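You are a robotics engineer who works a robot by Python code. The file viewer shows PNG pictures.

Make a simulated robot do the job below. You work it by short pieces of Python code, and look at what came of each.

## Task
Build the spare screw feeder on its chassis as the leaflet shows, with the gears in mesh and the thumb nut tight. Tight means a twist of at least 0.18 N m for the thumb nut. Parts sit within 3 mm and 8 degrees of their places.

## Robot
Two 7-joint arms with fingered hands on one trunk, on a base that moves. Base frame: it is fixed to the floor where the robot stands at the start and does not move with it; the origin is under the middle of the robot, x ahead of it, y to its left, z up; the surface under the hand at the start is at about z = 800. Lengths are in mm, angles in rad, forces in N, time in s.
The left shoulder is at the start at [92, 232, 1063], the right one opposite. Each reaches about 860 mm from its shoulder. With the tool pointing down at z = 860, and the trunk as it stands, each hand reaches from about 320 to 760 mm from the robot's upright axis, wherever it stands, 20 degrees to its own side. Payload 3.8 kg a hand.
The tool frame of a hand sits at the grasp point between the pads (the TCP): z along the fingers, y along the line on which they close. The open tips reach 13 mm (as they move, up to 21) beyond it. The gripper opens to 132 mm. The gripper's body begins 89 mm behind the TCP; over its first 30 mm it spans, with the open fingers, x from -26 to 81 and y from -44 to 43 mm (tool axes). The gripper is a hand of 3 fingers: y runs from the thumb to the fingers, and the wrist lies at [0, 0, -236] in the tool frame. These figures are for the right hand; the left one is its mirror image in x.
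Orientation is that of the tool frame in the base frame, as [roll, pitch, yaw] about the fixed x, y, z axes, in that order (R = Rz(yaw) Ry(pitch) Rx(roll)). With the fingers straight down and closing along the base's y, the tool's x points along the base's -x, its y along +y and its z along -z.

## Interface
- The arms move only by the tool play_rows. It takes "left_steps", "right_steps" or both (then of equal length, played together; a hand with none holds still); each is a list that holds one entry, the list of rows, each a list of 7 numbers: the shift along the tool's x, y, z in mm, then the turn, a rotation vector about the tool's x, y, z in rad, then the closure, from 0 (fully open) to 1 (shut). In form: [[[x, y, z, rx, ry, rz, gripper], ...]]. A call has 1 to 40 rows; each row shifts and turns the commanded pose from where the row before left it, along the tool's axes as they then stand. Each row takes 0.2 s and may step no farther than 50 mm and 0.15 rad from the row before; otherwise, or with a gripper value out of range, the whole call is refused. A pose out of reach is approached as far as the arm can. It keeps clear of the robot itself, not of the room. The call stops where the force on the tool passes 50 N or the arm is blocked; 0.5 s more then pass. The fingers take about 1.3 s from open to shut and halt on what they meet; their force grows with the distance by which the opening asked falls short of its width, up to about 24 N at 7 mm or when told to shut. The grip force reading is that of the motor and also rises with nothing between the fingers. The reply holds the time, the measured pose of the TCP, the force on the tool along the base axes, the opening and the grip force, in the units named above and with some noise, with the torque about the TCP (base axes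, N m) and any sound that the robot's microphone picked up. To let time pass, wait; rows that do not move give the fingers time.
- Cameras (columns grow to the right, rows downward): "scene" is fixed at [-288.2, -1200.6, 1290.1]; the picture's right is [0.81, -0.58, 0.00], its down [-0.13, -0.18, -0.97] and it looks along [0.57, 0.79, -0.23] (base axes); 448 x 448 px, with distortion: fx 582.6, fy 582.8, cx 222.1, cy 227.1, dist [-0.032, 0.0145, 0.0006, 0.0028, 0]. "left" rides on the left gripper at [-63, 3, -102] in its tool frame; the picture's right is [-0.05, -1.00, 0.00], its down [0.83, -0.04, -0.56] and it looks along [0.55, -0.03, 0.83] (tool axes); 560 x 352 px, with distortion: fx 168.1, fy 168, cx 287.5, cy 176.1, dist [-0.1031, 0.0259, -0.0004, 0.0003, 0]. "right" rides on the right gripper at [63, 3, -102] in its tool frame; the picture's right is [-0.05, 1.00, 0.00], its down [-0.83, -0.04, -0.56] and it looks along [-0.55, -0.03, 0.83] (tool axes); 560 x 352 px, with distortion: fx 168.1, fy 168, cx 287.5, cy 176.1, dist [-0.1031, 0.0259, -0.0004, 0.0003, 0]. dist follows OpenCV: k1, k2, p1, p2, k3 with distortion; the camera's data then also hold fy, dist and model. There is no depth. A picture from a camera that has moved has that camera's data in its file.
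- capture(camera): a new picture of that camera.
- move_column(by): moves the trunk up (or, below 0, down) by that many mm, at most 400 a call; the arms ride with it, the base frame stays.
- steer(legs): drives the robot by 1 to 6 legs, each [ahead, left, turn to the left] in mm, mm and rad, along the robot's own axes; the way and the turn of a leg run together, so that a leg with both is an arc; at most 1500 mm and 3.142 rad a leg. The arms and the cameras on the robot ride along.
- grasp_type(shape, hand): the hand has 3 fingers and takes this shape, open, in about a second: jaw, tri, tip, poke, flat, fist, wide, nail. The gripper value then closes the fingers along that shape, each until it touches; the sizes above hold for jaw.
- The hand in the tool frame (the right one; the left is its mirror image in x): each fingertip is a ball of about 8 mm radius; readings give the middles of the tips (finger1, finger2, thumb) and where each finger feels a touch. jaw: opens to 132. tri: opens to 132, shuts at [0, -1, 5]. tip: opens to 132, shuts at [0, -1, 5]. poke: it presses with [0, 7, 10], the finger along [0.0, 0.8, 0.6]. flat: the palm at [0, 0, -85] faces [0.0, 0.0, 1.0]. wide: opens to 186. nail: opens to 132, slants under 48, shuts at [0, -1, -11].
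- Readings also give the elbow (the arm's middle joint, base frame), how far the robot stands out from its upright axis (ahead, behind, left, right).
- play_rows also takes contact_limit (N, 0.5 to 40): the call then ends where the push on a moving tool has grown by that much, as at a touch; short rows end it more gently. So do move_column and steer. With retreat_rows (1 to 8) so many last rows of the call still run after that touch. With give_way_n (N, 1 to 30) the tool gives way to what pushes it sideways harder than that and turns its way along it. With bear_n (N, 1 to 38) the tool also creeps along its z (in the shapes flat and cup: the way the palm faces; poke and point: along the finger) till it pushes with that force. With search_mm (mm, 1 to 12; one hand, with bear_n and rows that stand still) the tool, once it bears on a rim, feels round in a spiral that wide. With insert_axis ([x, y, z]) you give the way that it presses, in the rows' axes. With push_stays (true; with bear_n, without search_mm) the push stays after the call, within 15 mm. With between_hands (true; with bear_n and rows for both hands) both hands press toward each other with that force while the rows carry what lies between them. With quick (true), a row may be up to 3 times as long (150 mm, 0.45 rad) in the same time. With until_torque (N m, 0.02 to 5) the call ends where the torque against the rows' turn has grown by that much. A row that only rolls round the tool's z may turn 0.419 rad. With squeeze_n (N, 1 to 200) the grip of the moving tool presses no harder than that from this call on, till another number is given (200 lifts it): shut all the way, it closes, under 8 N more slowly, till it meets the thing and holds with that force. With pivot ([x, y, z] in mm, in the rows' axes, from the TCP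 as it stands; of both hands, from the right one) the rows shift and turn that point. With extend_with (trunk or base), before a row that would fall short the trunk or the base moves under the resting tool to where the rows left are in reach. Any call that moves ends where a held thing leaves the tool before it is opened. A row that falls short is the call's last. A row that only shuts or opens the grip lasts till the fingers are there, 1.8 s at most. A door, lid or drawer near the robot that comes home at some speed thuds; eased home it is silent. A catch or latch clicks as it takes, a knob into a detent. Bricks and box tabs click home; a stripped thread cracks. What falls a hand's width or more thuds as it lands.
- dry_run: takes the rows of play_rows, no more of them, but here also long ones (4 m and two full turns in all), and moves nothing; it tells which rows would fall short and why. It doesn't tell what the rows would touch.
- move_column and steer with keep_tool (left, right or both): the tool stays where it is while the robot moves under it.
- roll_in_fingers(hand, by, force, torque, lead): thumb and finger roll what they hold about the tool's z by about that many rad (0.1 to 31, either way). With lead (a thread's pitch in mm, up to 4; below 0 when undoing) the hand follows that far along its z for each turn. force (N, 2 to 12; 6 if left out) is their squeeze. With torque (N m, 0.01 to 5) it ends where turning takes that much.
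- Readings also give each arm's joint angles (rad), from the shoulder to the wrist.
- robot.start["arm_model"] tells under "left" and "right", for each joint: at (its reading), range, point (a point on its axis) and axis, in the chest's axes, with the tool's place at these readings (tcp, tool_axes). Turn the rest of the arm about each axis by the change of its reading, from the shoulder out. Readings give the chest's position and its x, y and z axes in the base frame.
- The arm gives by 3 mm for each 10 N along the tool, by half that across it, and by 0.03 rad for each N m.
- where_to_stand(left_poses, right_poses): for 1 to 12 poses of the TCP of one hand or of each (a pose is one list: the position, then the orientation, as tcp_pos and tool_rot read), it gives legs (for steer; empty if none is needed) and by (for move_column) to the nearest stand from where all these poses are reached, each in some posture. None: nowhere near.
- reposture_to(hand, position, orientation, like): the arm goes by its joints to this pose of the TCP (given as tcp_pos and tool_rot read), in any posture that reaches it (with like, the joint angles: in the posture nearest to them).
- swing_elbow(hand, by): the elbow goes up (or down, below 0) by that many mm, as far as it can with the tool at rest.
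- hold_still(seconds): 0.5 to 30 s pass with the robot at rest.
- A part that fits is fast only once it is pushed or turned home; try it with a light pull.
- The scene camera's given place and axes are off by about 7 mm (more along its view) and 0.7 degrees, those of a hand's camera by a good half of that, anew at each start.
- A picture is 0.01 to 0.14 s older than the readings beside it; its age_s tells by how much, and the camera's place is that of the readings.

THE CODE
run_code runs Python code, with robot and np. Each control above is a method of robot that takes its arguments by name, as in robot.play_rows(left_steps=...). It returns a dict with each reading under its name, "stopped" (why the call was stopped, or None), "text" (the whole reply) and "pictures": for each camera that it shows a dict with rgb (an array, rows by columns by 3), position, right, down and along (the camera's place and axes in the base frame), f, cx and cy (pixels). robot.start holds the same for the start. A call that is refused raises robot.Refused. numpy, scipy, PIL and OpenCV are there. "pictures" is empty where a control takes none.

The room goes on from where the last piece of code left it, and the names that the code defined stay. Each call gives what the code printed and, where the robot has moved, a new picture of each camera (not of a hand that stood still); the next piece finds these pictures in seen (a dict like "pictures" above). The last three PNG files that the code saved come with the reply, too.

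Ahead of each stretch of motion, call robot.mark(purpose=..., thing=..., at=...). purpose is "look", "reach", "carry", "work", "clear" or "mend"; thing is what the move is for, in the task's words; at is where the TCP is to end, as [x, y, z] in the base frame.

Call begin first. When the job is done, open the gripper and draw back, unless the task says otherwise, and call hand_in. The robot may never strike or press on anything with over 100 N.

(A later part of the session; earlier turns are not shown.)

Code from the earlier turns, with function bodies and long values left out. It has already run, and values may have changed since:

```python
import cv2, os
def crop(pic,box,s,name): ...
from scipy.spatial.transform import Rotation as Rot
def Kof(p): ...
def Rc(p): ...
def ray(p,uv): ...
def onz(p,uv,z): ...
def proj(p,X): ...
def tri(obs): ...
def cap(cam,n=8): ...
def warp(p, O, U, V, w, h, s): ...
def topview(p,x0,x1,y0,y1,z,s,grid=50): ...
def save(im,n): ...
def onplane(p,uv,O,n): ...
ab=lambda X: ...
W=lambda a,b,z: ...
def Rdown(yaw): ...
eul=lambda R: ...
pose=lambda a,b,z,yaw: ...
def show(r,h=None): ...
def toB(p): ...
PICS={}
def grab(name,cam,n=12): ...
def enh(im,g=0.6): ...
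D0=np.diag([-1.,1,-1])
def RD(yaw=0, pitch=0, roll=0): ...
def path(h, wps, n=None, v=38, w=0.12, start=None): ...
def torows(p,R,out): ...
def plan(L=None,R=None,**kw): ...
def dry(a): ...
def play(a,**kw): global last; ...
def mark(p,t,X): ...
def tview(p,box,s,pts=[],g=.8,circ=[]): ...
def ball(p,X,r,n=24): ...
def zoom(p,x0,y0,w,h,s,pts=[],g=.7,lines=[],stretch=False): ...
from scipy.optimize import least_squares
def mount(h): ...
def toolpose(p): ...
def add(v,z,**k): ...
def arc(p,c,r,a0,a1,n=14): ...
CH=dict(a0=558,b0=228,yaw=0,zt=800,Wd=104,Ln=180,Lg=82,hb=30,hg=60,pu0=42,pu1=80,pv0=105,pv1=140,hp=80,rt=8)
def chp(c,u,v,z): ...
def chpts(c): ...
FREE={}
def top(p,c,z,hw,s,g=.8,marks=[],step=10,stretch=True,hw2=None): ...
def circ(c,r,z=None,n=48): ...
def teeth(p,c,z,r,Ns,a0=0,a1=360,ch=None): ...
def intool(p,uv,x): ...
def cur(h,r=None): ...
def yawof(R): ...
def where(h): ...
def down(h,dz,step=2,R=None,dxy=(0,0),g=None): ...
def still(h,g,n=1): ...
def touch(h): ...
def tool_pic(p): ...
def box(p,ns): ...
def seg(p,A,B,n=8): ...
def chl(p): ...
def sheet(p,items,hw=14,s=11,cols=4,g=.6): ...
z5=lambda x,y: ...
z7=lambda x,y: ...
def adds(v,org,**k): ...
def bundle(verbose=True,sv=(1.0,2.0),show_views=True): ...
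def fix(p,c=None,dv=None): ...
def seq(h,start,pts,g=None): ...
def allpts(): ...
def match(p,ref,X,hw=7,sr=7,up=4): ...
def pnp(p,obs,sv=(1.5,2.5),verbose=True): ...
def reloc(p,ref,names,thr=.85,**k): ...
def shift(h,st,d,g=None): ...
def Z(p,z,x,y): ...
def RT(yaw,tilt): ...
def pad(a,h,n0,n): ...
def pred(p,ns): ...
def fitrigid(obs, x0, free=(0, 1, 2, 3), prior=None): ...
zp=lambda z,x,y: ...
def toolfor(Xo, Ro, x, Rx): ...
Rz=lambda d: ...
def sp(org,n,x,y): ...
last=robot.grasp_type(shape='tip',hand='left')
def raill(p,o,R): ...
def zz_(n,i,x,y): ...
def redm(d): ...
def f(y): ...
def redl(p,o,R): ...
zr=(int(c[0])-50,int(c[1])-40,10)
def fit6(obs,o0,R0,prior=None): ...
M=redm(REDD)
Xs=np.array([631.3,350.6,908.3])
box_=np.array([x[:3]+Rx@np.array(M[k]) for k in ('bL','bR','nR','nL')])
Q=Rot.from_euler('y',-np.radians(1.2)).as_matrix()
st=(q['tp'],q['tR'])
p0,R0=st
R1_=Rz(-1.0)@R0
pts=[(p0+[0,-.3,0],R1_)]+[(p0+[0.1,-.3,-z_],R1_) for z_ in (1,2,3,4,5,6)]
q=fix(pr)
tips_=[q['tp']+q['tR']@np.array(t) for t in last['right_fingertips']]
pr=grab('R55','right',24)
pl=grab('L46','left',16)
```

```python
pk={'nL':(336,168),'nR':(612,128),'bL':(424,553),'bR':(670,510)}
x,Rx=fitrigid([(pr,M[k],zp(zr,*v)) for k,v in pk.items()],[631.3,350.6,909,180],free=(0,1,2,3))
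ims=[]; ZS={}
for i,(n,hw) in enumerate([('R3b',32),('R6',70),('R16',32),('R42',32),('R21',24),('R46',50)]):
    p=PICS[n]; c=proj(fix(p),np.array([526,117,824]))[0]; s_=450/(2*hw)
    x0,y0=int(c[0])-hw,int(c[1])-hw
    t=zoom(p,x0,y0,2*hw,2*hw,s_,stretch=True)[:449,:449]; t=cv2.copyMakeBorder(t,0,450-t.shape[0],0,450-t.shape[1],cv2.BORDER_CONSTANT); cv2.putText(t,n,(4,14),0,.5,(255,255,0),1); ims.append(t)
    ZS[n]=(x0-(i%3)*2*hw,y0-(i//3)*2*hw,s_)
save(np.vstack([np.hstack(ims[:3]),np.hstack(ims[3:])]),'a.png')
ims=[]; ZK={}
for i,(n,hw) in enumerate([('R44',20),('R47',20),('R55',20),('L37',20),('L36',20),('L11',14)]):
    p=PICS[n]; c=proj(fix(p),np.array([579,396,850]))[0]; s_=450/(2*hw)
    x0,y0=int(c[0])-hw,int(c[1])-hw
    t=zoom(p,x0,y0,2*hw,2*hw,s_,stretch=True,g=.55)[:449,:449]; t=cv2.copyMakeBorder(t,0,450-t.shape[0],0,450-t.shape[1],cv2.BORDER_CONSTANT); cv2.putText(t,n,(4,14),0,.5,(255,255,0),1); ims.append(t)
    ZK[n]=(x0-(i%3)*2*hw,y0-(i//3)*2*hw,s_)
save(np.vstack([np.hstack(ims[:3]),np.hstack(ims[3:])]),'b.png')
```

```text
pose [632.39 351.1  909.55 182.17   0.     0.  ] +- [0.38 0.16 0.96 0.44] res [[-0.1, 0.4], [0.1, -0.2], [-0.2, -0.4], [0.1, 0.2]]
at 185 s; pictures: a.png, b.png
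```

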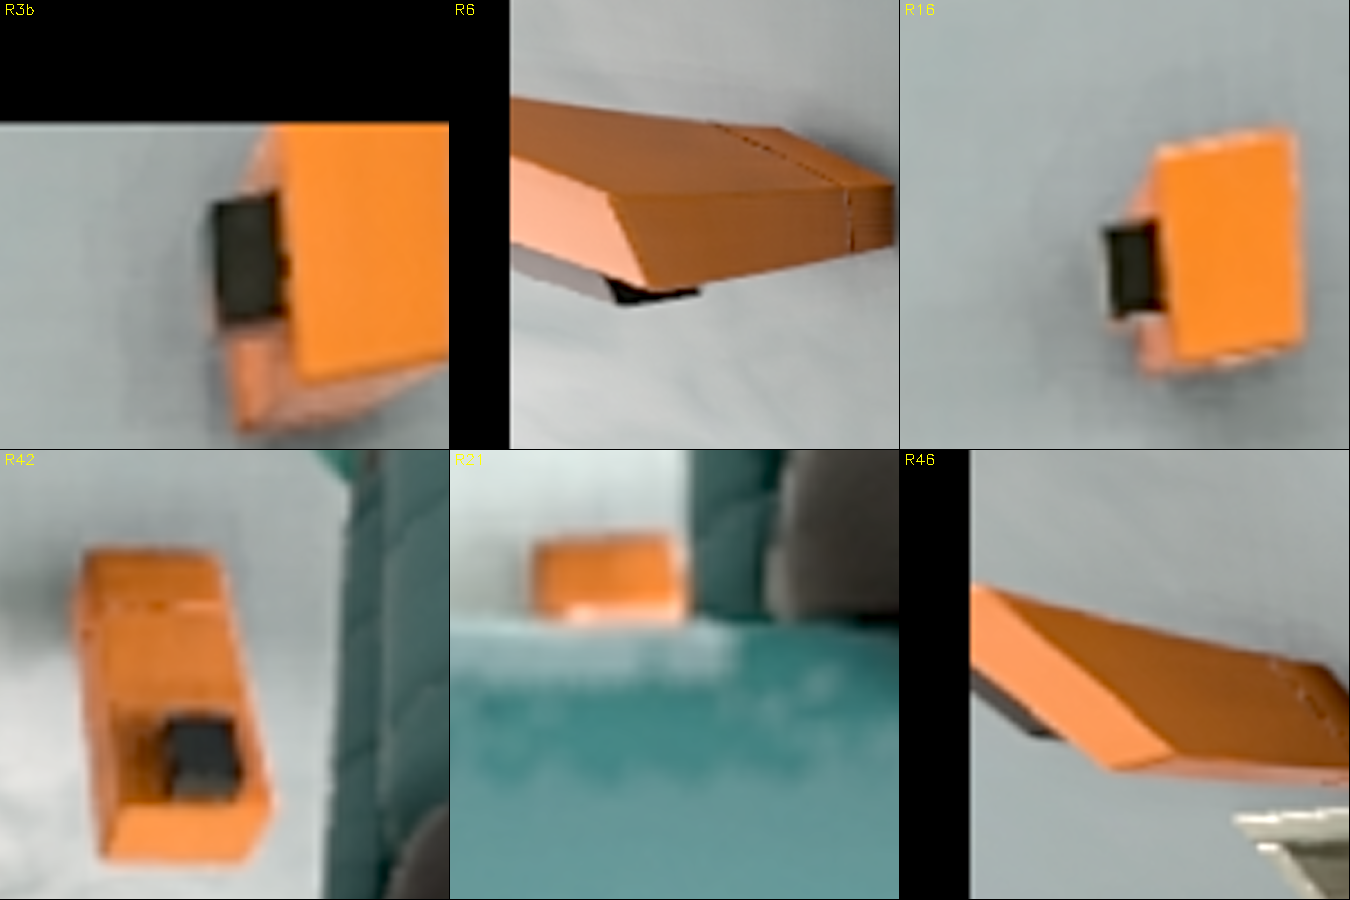

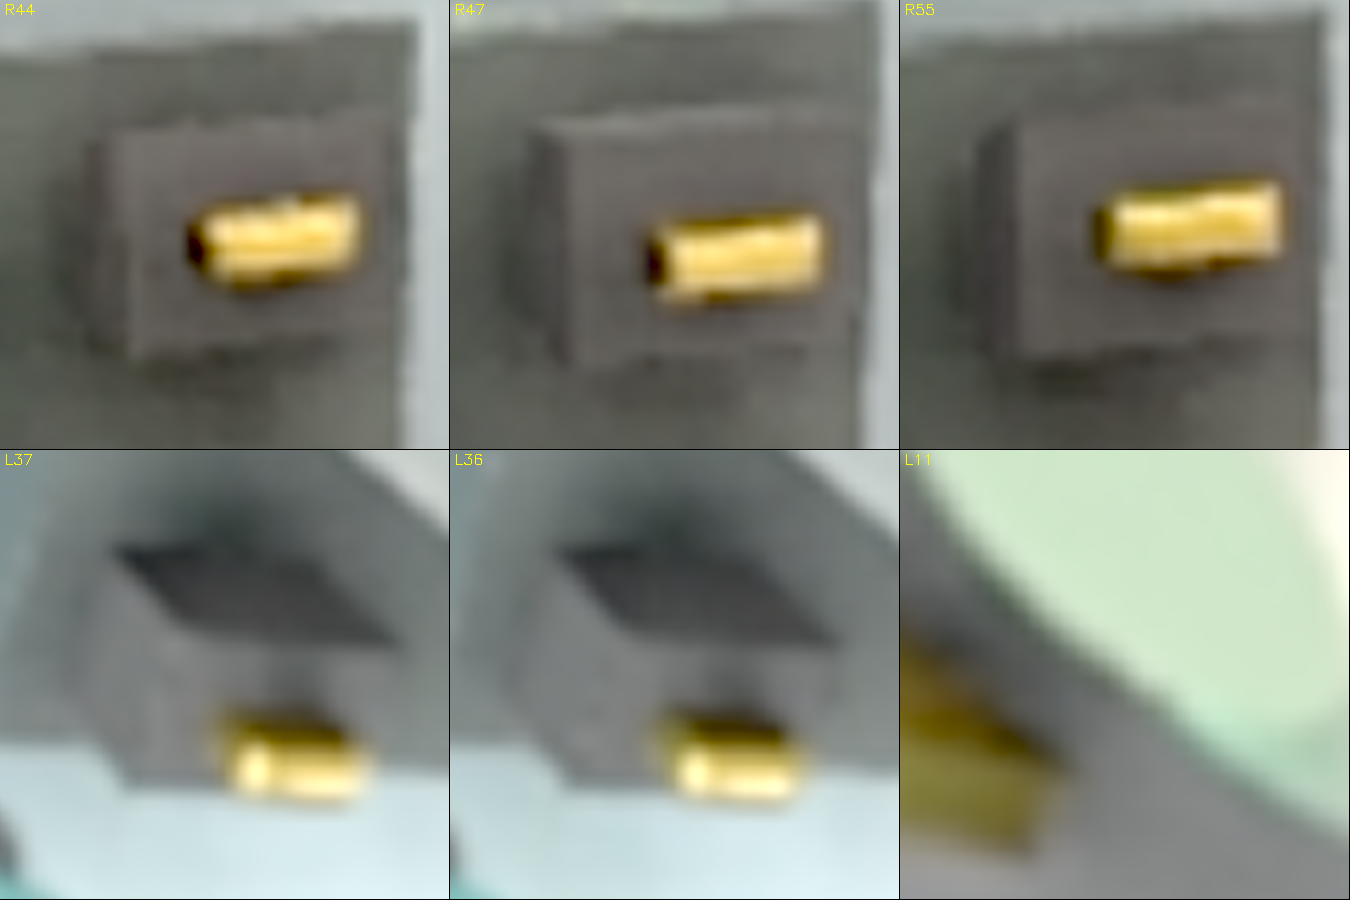

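```python
def senm(d):
    hs,hl,h=d; M={}
    for k,(sx_,sy_) in dict(eL=(1,1),eR=(1,-1),kL=(-1,1),kR=(-1,-1)).items():
        M[k]=(sx_*hs,sy_*hl,0); M[k+'d']=(sx_*hs,sy_*hl,-h)
    return M
ob=[('R16','eR',1157,148),('R16','kR',1296,127),('R16','kL',1306,341),('R16','eL',1174,365),('R16','eLd',1143,378),
('R42','eL',122,805),('R42','eR',273,803),('R42','kR',246,863),('R42','kL',99,861),('R42','eLd',88,548),('R42','eRd',218,551),
('R6','kL',610,195),('R6','eL',648,289),('R6','kLd',894,186),('R6','eLd',894,245),('R6','kRd',780,127),
('R46','kL',1175,757),('R46','eL',1112,769),('R46','kRd',1325,667),('R3b','eL',302,383),('R3b','eLd',238,432)]
nv=['R16','R42','R6','R46','R3b']
def f(y):
    M=senm(y[4:7]); r=[]
    for n,k,u_,v_ in ob:
        j=nv.index(n); r.append((proj(fix(PICS[n]),y[:3]+Rz(y[3])@np.array(M[k]))[0]+y[7+2*j:9+2*j]-zp(ZS[n],u_,v_))/.4)
    return np.r_[np.concatenate(r),y[7:]/1.2]
s=least_squares(f,np.r_[526,117,845,-90,8.5,11,44,np.zeros(10)],loss='soft_l1',f_scale=2)
print(s.x.round(2), np.sqrt(np.mean(s.fun**2))); SENP=s.x[:4].copy(); SEND=s.x[4:7].copy()
print('eye',tri([Z(PICS['R16'],ZS['R16'],1101,228),Z(PICS['R42'],ZS['R42'],243,768)]),tri([Z(PICS['R16'],ZS['R16'],1110,319),Z(PICS['R42'],ZS['R42'],177,770)]))
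# socket
def sokm(d):
    hs,hl,h,bs,bl,bh=d; M={}
    for k,(sx_,sy_) in dict(BL=(1,1),BR=(1,-1),FL=(-1,1),FR=(-1,-1)).items():
        M[k]=(sx_*hs,sy_*hl,0); M[k+'d']=(sx_*hs,sy_*hl,-h); M['b'+k]=(sx_*bs,sy_*bl,bh)
    return M
ob=[('R44','FR',110,131),('R44','BR',134,360),('R44','bFL',357,197),('R44','bBL',361,265),('R44','bBR',212,280),('R44','bFR',205,213),
('R47','FR',553,131),('R47','BR',573,365),('R47','bFL',822,212),('R47','bBL',825,281),('R47','bBR',665,298),('R47','bFR',660,230),
('R55','FR',1013,118),('R55','BR',1022,360),('R55','bFL',1280,181),('R55','bBL',1282,255),('R55','bBR',1115,267),('R55','bFR',1112,194),
('L37','BLd',107,546),('L37','BL',188,636),('L37','BR',410,648),('L37','FL',127,790),('L37','bBL',243,745),('L37','bFL',232,795),('L37','bFR',358,803),('L37','bBR',373,756),
('L36','BLd',550,546),('L36','BL',628,636),('L36','BR',848,648),('L36','FL',568,790)]
def f(y):
    M=sokm(y[3:9]); return np.concatenate([(proj(fix(PICS[n]),y[:3]+Rz(CH['yaw'])@np.array(M[k]))[0]-zp(ZK[n],u_,v_))/.4 for n,k,u_,v_ in ob])
s=least_squares(f,np.r_[579,396,850,9,12,12,2.5,6,8],loss='soft_l1',f_scale=2)
print(s.x.round(2), np.sqrt(np.mean(s.fun**2))); SOKP=s.x[:3].copy(); SOKD=s.x[3:].copy()
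```

```text
[531.2  128.06 843.94 -83.44   7.49  10.7   43.88   0.    -0.31  -0.37  -1.08  -0.48   1.53   0.05   0.32  -0.26  -1.13] 1.0163154917482449
eye (array([528.23, 113.06, 840.75]), [0.5064058869662631, 0.38911633009865787]) (array([537.64, 113.82, 841.57]), [0.29258153508963564, 0.2302636579353309])
[579.28 396.94 858.71   8.98  11.61  19.18   2.52   6.32   9.79] 1.0174519224747578
at 185 s; pictures: none, as the robot has not moved
```

```python
tl_=tool_pic(pl)
zn=(255,140,14)
save(zoom(pl,zn[0],zn[1],64,60,14,stretch=True,g=.6),'a.png')
save(top(tl_,(0,0),-2,24,18,g=.6,marks=[[(0,0)],circ((0,0,0),12.9)]),'b.png')
print(last['left_fingertips']); touch('left')
```

```text
[[-12.2, 16.0, 5.2], [11.7, 16.7, 5.0], [0.0, -17.1, 4.5]]
['left_touch: [[-7.9, 11.0, 4.8], [8.7, 11.7, 4.1], [0.6, -10.7, 3.5]]']
at 185 s; pictures: a.png, b.png
```

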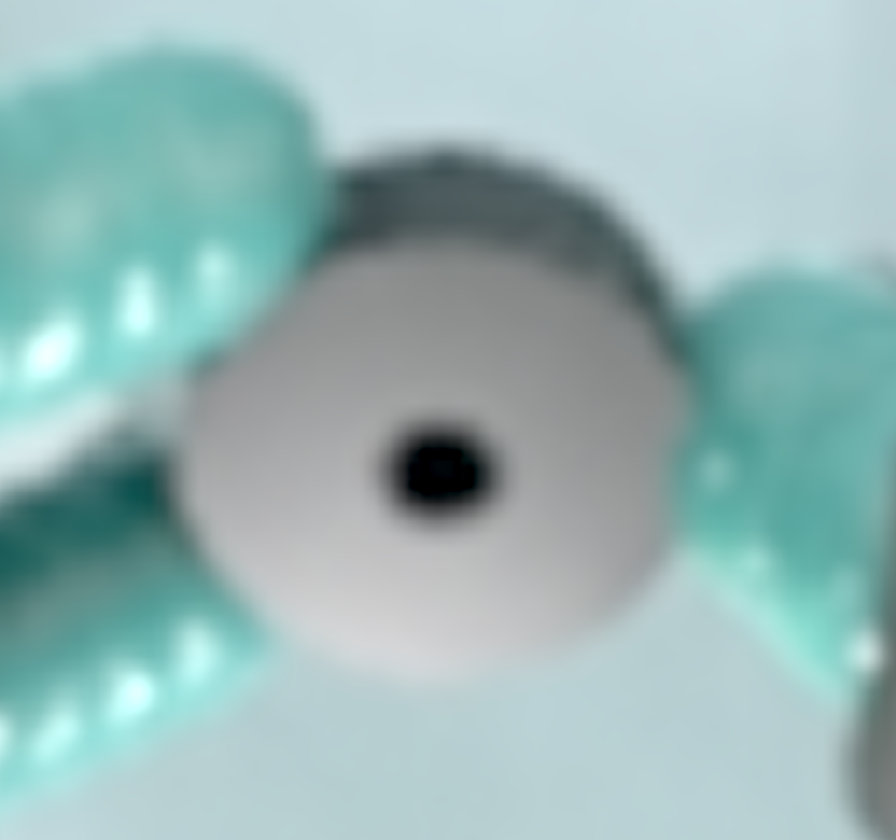

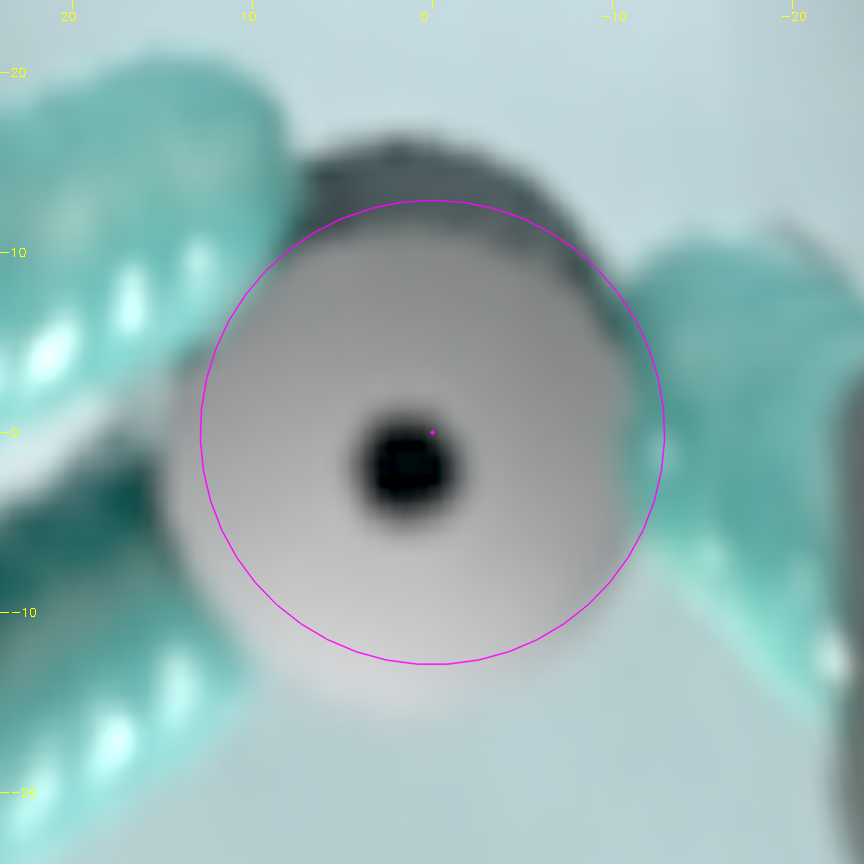

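```python
stR=cur('right'); p0,R0=stR; stL=cur('left')
RSn=RD(SENP[3]); hS=np.array([SENP[0],SENP[1],872])
wR=[(p0+[0,0,8],R0,.82),(p0+[0,-1,28],RD(-5,-3,1),.82),((622,300,962),RD(-18),.8),((572,190,950),RD(-55),.72),((536,135,905),RD(-79),.68),(hS,RSn,.68)]
rR=path('right',wR,start=stR,v=32); n=len(rR)
wL=[(stL[0]+[1,-4,12],RD(0)),((606,450,945),RD(0)),((614,372,950),RD(0)),((616.5,349,946),RD(0))]
rL=path('left',wL,start=stL,n=n-2)
rL=[[0,0,0,0,0,0,1.0]]*2+rL
a={'left':rL,'right':rR}; dry(a)
mark('carry','thumb nut',(631.5,349,934))
r=play(a); where('left'); where('right')
pl=grab('L47','left',24); pr=grab('R56','right',16)
save(zoom(pl,170,40,300,220,4,stretch=True,pts=list(pred(pl,['hBL','hFL','post','dow','stud','tBL','tFL','hs1','hs2','pBL','pBR','gBL']).values())),'a.png')
def senl(p,o,R):
    M=senm(SEND); E=[('eL','eR'),('eR','kR'),('kR','kL'),('kL','eL')]; E+=[(a_+'d',b_+'d') for a_,b_ in E]+[(k,k+'d') for k in ('eL','eR','kL','kR')]
    return [seg(p,o+R@np.array(M[a_]),o+R@np.array(M[b_])) for a_,b_ in E]
save(zoom(pr,230,95,100,90,10,stretch=True,lines=senl(pr,SENP[:3],Rz(SENP[3]))),'b.png')
```

```text
dry: 15 rows; every row is in reach
left fingertips at the last pose, as now bent (base frame): [[704.0, 181.0, 941.0], [681.0, 188.0, 941.0], [684.0, 152.0, 942.0]]
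right fingertips at the last pose, as now bent (base frame): [[567.0, -11.0, 867.0], [563.0, -34.0, 867.0], [527.0, -16.0, 868.0]]
stopped: None
left ab [617.89 347.98 946.7 ] F [-0.77 -0.22  0.  ] T [0.018, -0.026, -0.02] w 16.9 gf 12.2 q [2.34, 0.85, -1.35, 1.87, -1.21, 1.58, -0.04]
right ab [529.47 128.16 870.9 ] F [ 0.19  0.05 -0.4 ] T [-0.007, -0.012, 0.0] w 40.5 gf 0.0 q [2.1, 1.54, -1.35, 2.51, 1.82, -1.45, 1.33]
['clock: 188.4', "left joints allow a turn about the tool's z of: [2.967, -3.316]", "right joints allow a turn about the tool's z of: [1.571, -4.363]"]
left tcp [617.1  349.33 945.27] yaw 0.02 z axis [-0.0012, 0.0023, -1.0] tips [[-12.2, 16.0, 5.2], [11.7, 16.7, 5.0], [0.0, -17.1, 4.5]]
right tcp [528.72 128.49 870.74] yaw -83.64 z axis [0.0036, -0.0004, -1.0] tips [[12.2, 28.6, 6.1], [-12.4, 29.0, 4.6], [-0.3, -30.3, 3.8]]
at 188 s; pictures: scene, right, left, a.png, b.png
```

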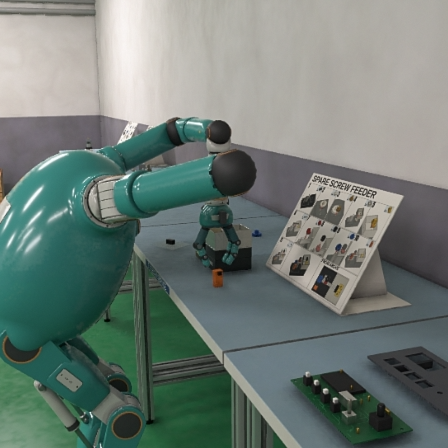

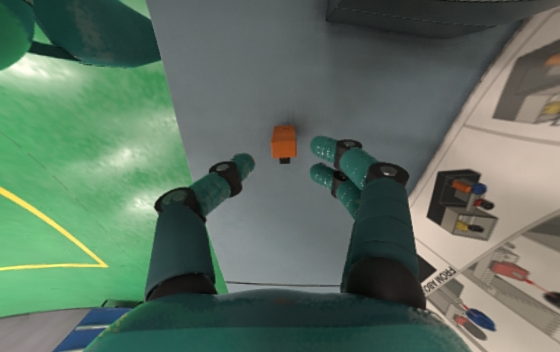

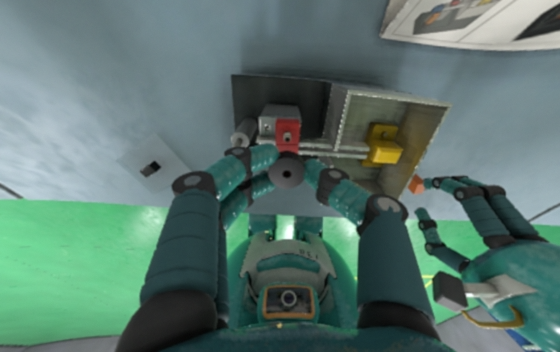

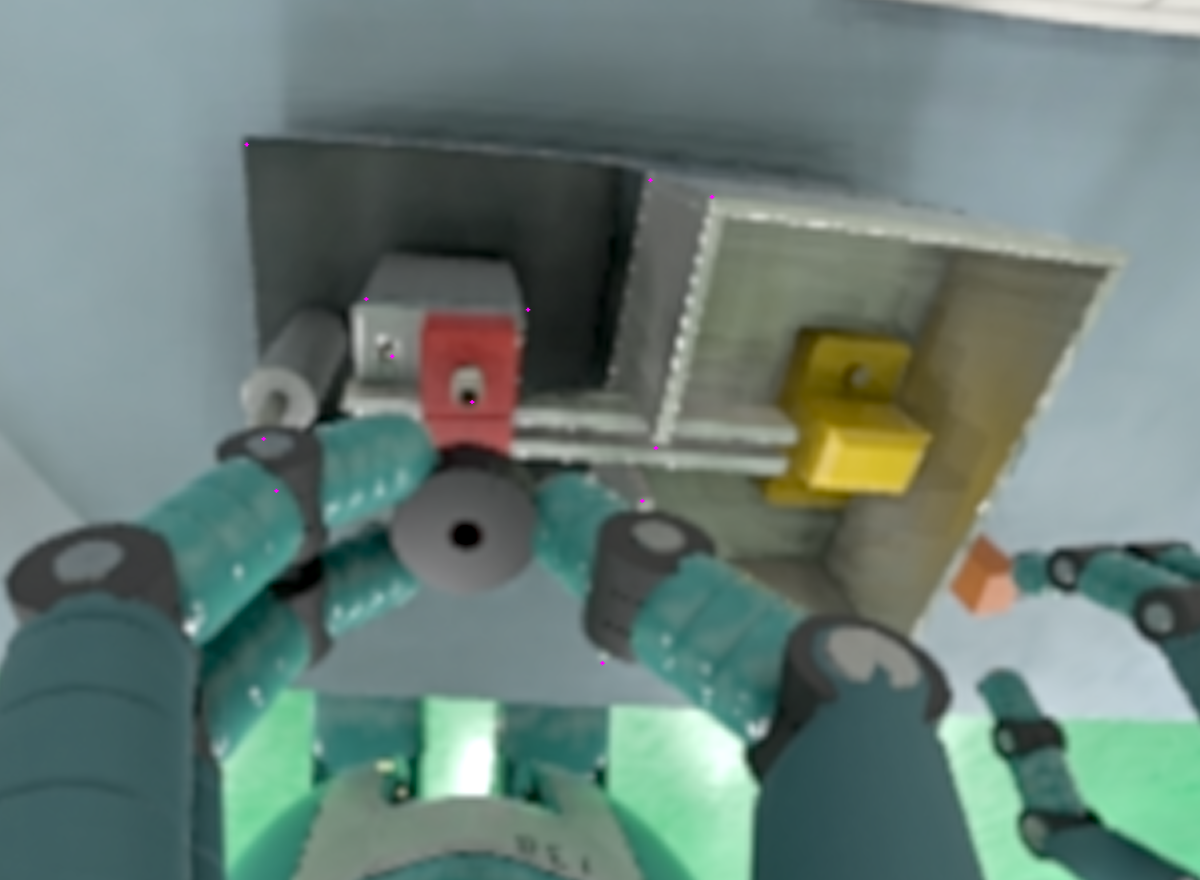

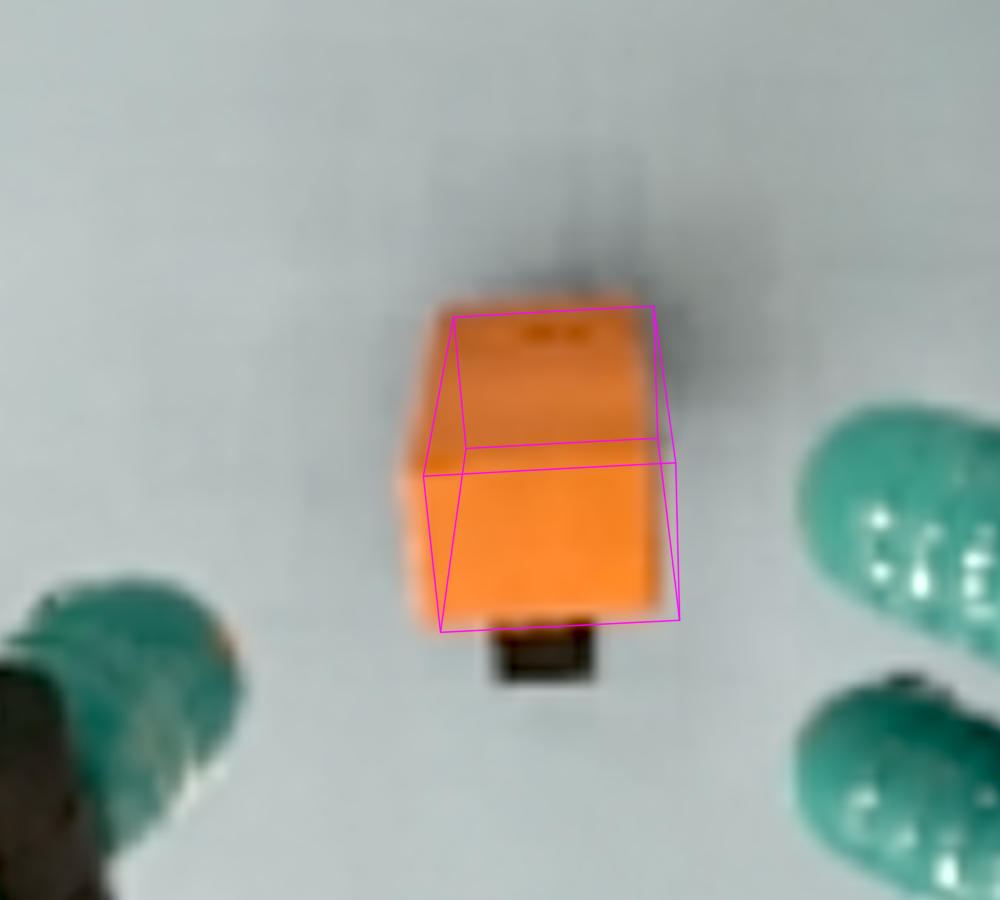

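```python
A=allpts()
it={k:proj(fix(pl),A[k])[0] for k in ['hBL','hBR','hs1','hs2','stud','dow','tBL','s2']}
im,O47=sheet(pl,it,hw=12,s=13); save(im,'a.png')
M=senm(SEND); zs_=(230,95,10)
pk={'kR':(402,466),'kL':(655,455),'eR':(419,620),'eL':(660,610),'kRd':(438,302),'kLd':(641,294)}
xs,Rxs=fitrigid([(pr,M[k],zp(zs_,*v)) for k,v in pk.items()],SENP,free=(0,1,2,3),prior=(5,5,1,5))
print(xs[:3]-fix(pr)['tp'],xs[3]-yawof(fix(pr)['tR']))
save(zoom(pl,255,105,60,60,15,stretch=True,g=.8),'b.png')
```

```text
pose [529.44 129.16 844.27 -84.11   0.     0.  ] +- [0.14 0.37 0.8  0.65] res [[0.1, -0.3], [0.2, -0.3], [0.0, 0.1], [-0.0, 0.1], [-0.1, 0.4], [-0.3, 0.3]]
[  0.72   0.66 -26.47] -0.47252035358778244
at 188 s; pictures: a.png, b.png
```

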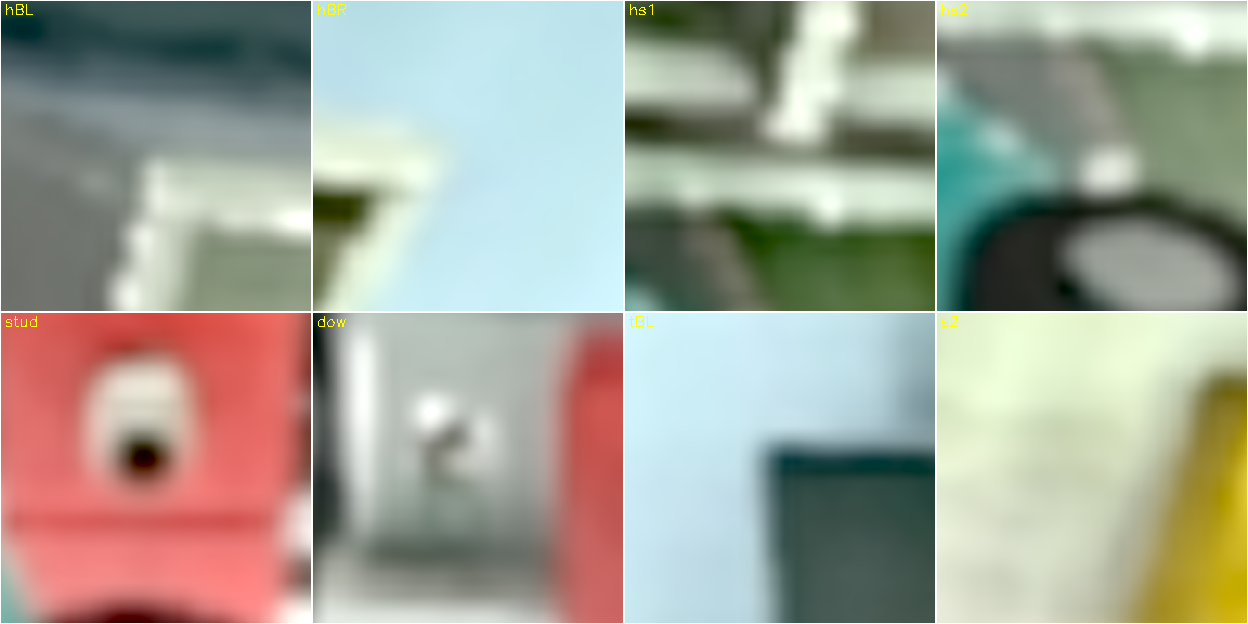

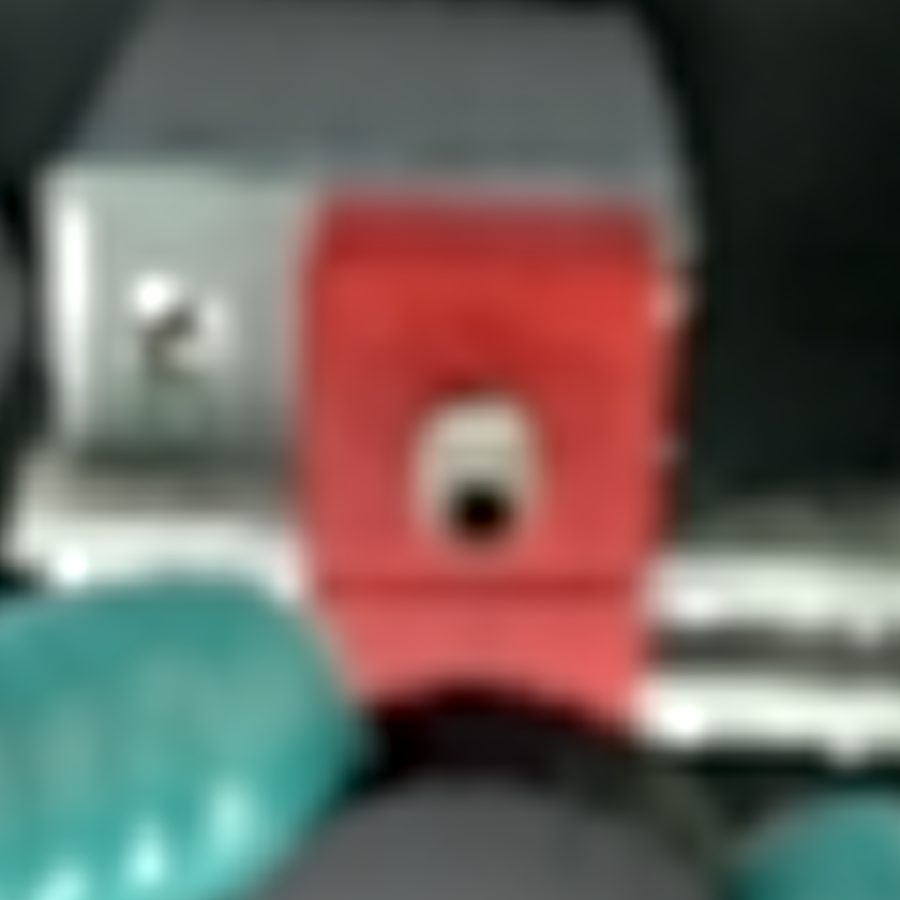

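```python
uvs=sp(O47,'stud',143,458)
pnp(pl,[(A['hBL'],sp(O47,'hBL',148,160)),(A['hBR'],sp(O47,'hBR',455,148)),(A['hs1'],sp(O47,'hs1',768,143)),(A['hs2'],sp(O47,'hs2',1087,150)),(A['tBL'],sp(O47,'tBL',760,442)),(A['stud'],uvs)])
ql=fix(pl); sL=onz(ql,uvs,919.3); print('stud',sL); FREE['stud2']=sL
NUT=np.array([-0.2,1.5,0.8])
tN=np.array([sL[0]-NUT[0],sL[1]-NUT[1],937.5]); stL=(ql['tp'],ql['tR'])
qr=fix(pr); stR=(qr['tp'],qr['tR']); tS=xs[:3]+[0,0,-5.5]+Rz(xs[3])@np.array([0,-.2,0]); RS_=RD(xs[3])
a={}
a.update(seq('left',stL,[(stL[0]+(tN-stL[0])*np.array([f_,f_,g_]),RD(0)) for f_,g_ in ((.25,.05),(.7,.3),(.97,.75),(1,1))]))
a.update(seq('right',stR,[(stR[0]+(tS-stR[0])*np.array([f_,f_,g_]),RS_) for f_,g_ in ((.8,.2),(1,.55),(1,.87),(1,1))],g=.72))
mark('reach','orange sensor',tS)
r=play(a); touch('right')
pl=grab('L48','left',24); pr=grab('R57','right',16)
reloc(pl,PICS['L47'],['hBL','hBR','hs1','hs2','tBL','dow','gBL','pBL'],thr=.8)
ql=fix(pl); T=ql['tR']@D0; print('nut top',ql['tp']+T@NUT,'bottom',ql['tp']+T@(NUT-[0,0,14]),'stud',sL)
save(zoom(pl,245,115,80,80,11,stretch=True,g=.7,pts=[proj(ql,sL)[0]]),'a.png')
tp=tool_pic(pr); f_=np.array(last['right_fingertips'])
save(top(tp,(0,0),5.5,32,12,marks=[[(0,0)],[(7.6,10.8),(7.6,-10.8),(-7.6,-10.8),(-7.6,10.8)]]),'b.png')
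```

```text
dv [-0.62 -0.7   0.25 -2.59  2.38  2.65] res [[-0.3, -1.2], [0.2, 0.3], [-0.0, 0.0], [-0.0, -0.2], [0.3, 0.9], [0.0, 0.2]] 
 tcp [616.48 348.62 945.52] yaw 0.17 [-0.0035, -0.0003, -1.0]
stud [631.28 350.38 919.3 ]
stopped: None
left ab [631.98 347.37 937.2 ] F [-0.84 -0.34 -0.3 ] T [0.001, -0.041, 0.02] w 16.6 gf 11.7 q [2.31, 0.84, -1.37, 1.84, -1.25, 1.56, -0.07]
right ab [532.55 128.3  840.3 ] F [-0.88 -0.56 -0.2 ] T [-0.01, -0.003, 0.01] w 38.1 gf 0.0 q [1.63, 1.43, -0.96, 2.51, 1.67, -1.58, 1.38]
['clock: 189.7', "left joints allow a turn about the tool's z of: [2.967, -3.491]", "right joints allow a turn about the tool's z of: [1.571, -4.363]"]
[]
[('hBL', 0.81), ('hBR', 0.78), ('hs1', 0.49), ('hs2', 0.29), ('tBL', 0.99), ('dow', 0.77), ('gBL', 0.9), ('pBL', 0.95)]
dv [-2.96  0.91 -1.6  -1.31 -2.18 -3.26] res [[-0.4, 3.1], [-0.1, -0.1], [0.6, -0.1], [0.0, -1.8]] 
 tcp [629.29 348.9  935.56] yaw -0.29 [0.0075, -0.0005, -1.0]
nut top [629.1  350.4  936.36] bottom [629.2  350.4  922.36] stud [631.28 350.38 919.3 ]
at 190 s; pictures: scene, right, left, a.png, b.png
```

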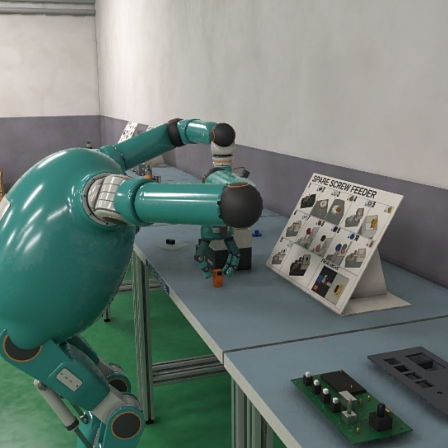

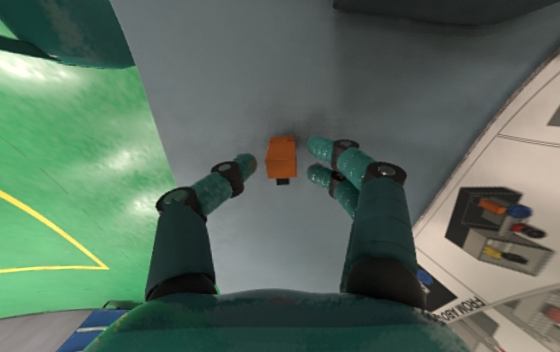

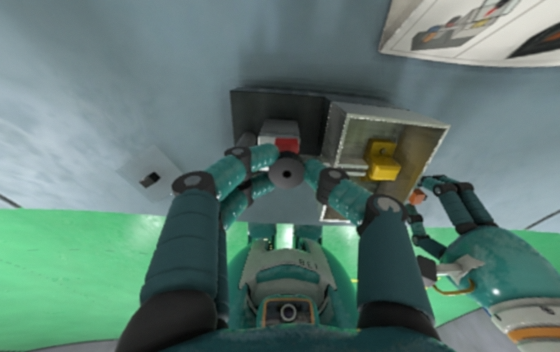

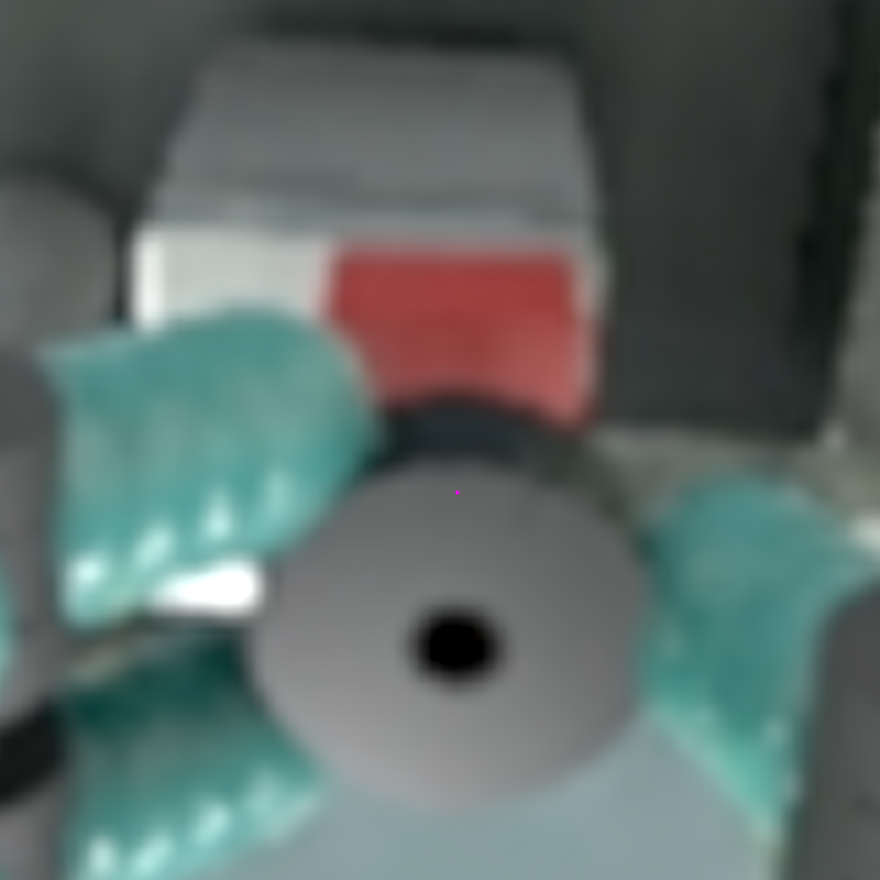

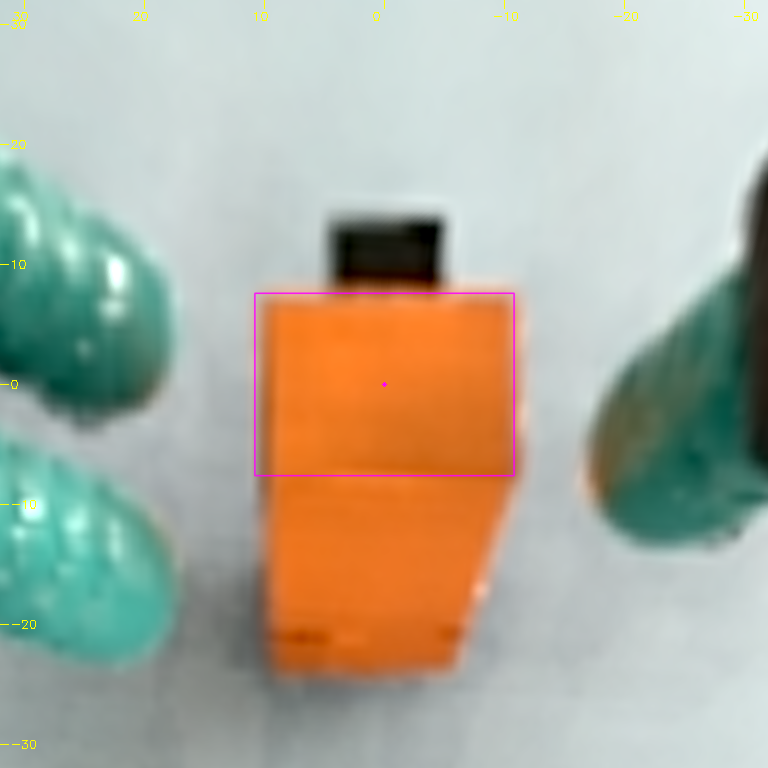

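```python
pl['dv']=PICS['L47']['dv']
p7=PICS['L47']; z7_=(255,105,15)
FREE['lugBL']=onz(fix(p7),zp(z7_,42,165),895.5); FREE['redBLd']=onz(fix(p7),zp(z7_,312,198),896); FREE['redBRd']=onz(fix(p7),zp(z7_,652,208),896)
A=allpts(); print(FREE['lugBL'],FREE['redBLd'],FREE['redBRd'])
it={k:proj(fix(pl),A[k])[0] for k in ['hBL','hBR','hFL','hs1','tBL','lugBL','redBLd','redBRd']}
im,O48=sheet(pl,it,hw=12,s=13); save(im,'a.png'); print({k:((it[k]-O48[k][:2])*13).round() for k in it})
```

```text
[642.36 376.47 895.5 ] [641.22 360.65 896.  ] [641.62 340.75 896.  ]
{'hBL': array([154., 162.]), 'hBR': array([467., 156.]), 'hFL': array([786., 156.]), 'hs1': array([1094.,  161.]), 'tBL': array([153., 473.]), 'lugBL': array([462., 468.]), 'redBLd': array([785., 469.]), 'redBRd': array([1091.,  464.])}
at 190 s; pictures: a.png
```

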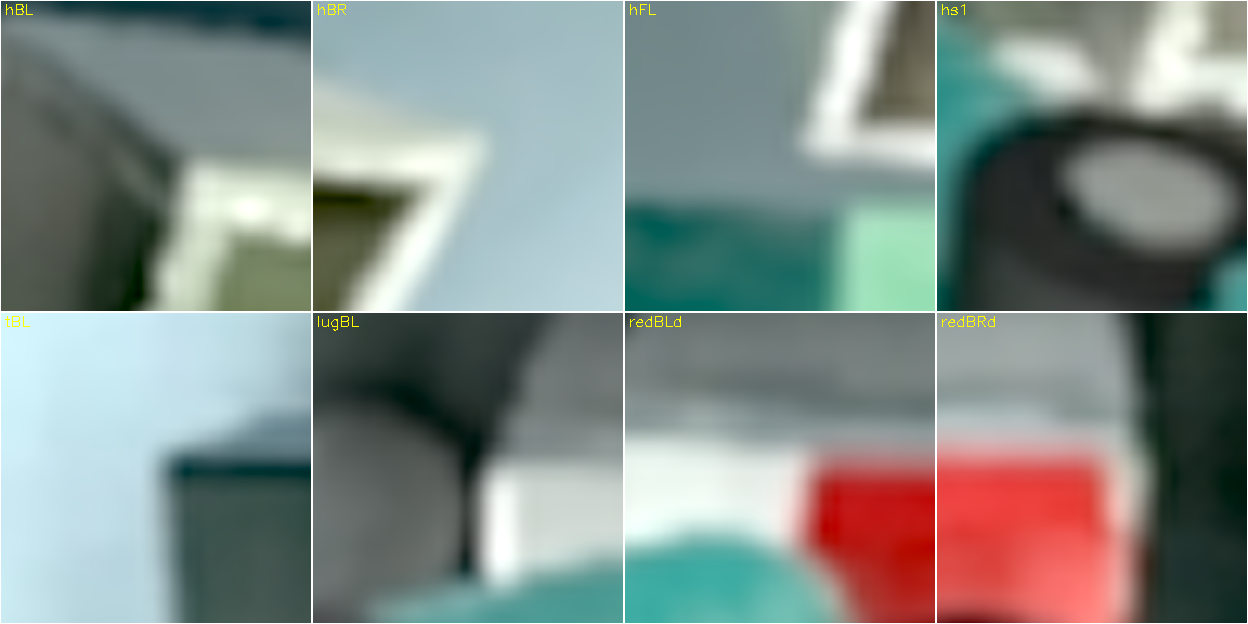

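```python
ref={k:onz(fix(p7),sp(O47,k,*v),A[k][2]) for k,v in dict(hBL=(148,160),hBR=(455,148),tBL=(760,442)).items()}
obs=[(ref['hBL'],sp(O48,'hBL',186,160)),(ref['hBR'],sp(O48,'hBR',491,134)),(A['hFL'],sp(O48,'hFL',802,154)),(ref['tBL'],sp(O48,'tBL',160,452)),(A['lugBL'],sp(O48,'lugBL',482,460)),(A['redBLd'],sp(O48,'redBLd',806,454)),(A['redBRd'],sp(O48,'redBRd',1108,452))]
pnp(pl,obs)
ql=fix(pl); T=ql['tR']@D0; print('nut top',ql['tp']+T@NUT,'bottom',ql['tp']+T@(NUT-[0,0,14]),'stud',sL)
# side view of the nut from the right camera
for n in ('R56','R57'):
    q=fix(PICS[n]); X=ql['tp']; d=X-q['position']; print(n,d@q['along']/np.linalg.norm(d),proj(q,X))
ps=grab('S11','scene',24); c=proj(fix(ps),ql['tp'])[0]; print(c); save(zoom(ps,c[0]-28,c[1]-22,56,44,18,stretch=True),'a.png')
```

```text
dv [-1.6   0.51  0.15 -1.69  0.05  1.05] res [[-0.3, -0.0], [0.2, 0.1], [0.2, -0.2], [0.2, 0.1], [-0.2, -0.2], [-0.2, 0.3], [0.2, 0.0]] 
 tcp [630.66 348.5  937.32] yaw -0.04 [0.0053, -0.0008, -1.0]
nut top [630.46 350.   938.11] bottom [630.53 349.99 924.11] stud [631.28 350.38 919.3 ]
R56 -0.26467281522175756 [[-1248.52  2231.91]]
R57 -0.41404741608125323 [[ 31.54 493.28]]
[223.25 215.5 ]
at 190 s; pictures: a.png
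```

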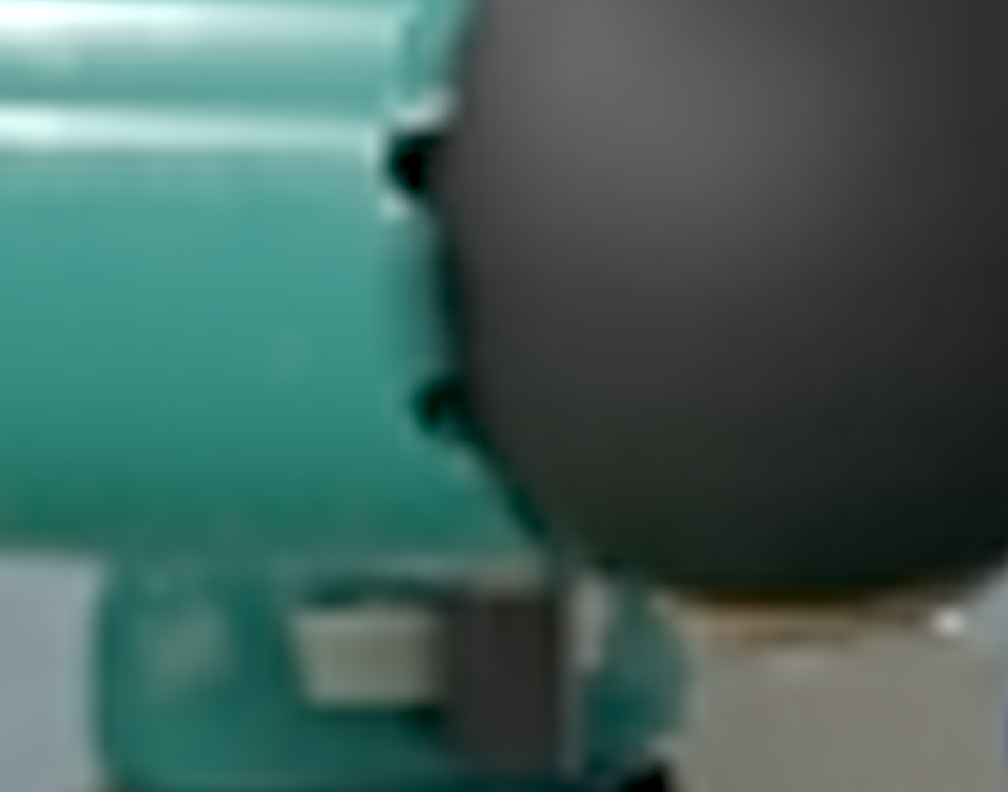

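```python
r=play(still('right',1.0,1),squeeze_n=12); touch('right'); print(last['right_fingertips'])
pr=grab('R58','right',16); tp=tool_pic(pr)
save(top(tp,(0,0),5.5,32,12,marks=[[(0,0)],[(7.6,10.8),(7.6,-10.8),(-7.6,-10.8),(-7.6,10.8)]]),'b.png')
stL=(ql['tp'],ql['tR']); p0,R0=stL; c=np.array([.8,.4,0])
mark('carry','thumb nut',(631.5,349,930))
pts=[(p0+c+[0,0,-z_],RD(0)) for z_ in (0.7,2,3.3,4.6,5.9,7.2,8.5,9.8)]
r=play(seq('left',stL,pts),contact_limit=3); touch('left')
pl=grab('L49','left',24)
reloc(pl,PICS['L48'],['hBL','hBR','hFL','tBL','lugBL','redBLd','redBRd','gBL'],thr=.8)
ql=fix(pl); T=ql['tR']@D0; print('nut top',ql['tp']+T@NUT,'stud',sL)
save(np.hstack([zoom(PICS[n],250,120,70,75,9,stretch=True,g=.7) for n in ('L48','L49')]),'a.png')
```

```text
stopped: None
right ab [532.55 128.3  840.8 ] F [ 0.72 -0.73  0.8 ] T [0.049, -0.028, 0.0] w 17.7 gf 10.2 q [1.63, 1.44, -0.96, 2.51, 1.67, -1.58, 1.38]
['clock: 191.6', "right joints allow a turn about the tool's z of: [1.571, -4.363]"]
['right_touch: [[7.7, 12.2, 5.2], [-8.2, 11.6, 4.9], [-0.4, -9.9, 3.8]]']
[[11.2, 16.2, 5.3], [-11.4, 17.1, 4.9], [-0.2, -17.4, 3.9]]
stopped: None
left ab [632.83 348.03 928.8 ] F [-0.61 -1.52 -0.3 ] T [-0.026, -0.018, 0.02] w 17.2 gf 12.0 q [2.29, 0.84, -1.38, 1.84, -1.26, 1.56, -0.08]
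['clock: 193.4', "left joints allow a turn about the tool's z of: [2.967, -3.491]"]
['left_touch: [[-7.9, 10.8, 4.8], [9.0, 12.4, 5.2], [0.4, -10.1, 3.7]]']
[('hBL', 0.95), ('hBR', 0.95), ('hFL', 0.87), ('tBL', 1.0), ('lugBL', 0.96), ('redBLd', 0.88), ('redBRd', 0.93), ('gBL', 0.97)]
dv [-2.7   0.01  0.77  0.06  0.44  2.8 ] res [[-0.3, -0.7], [-0.1, -0.2], [-0.1, -0.0], [0.3, -0.6], [0.0, 0.8], [-0.1, 0.8], [0.3, 0.4], [0.2, -0.1]] 
 tcp [630.96 349.24 928.8 ] yaw 0.12 [-0.0027, 0.0026, -1.0]
nut top [630.76 350.73 929.6 ] stud [631.28 350.38 919.3 ]
at 193 s; pictures: scene, right, left, b.png, a.png
```

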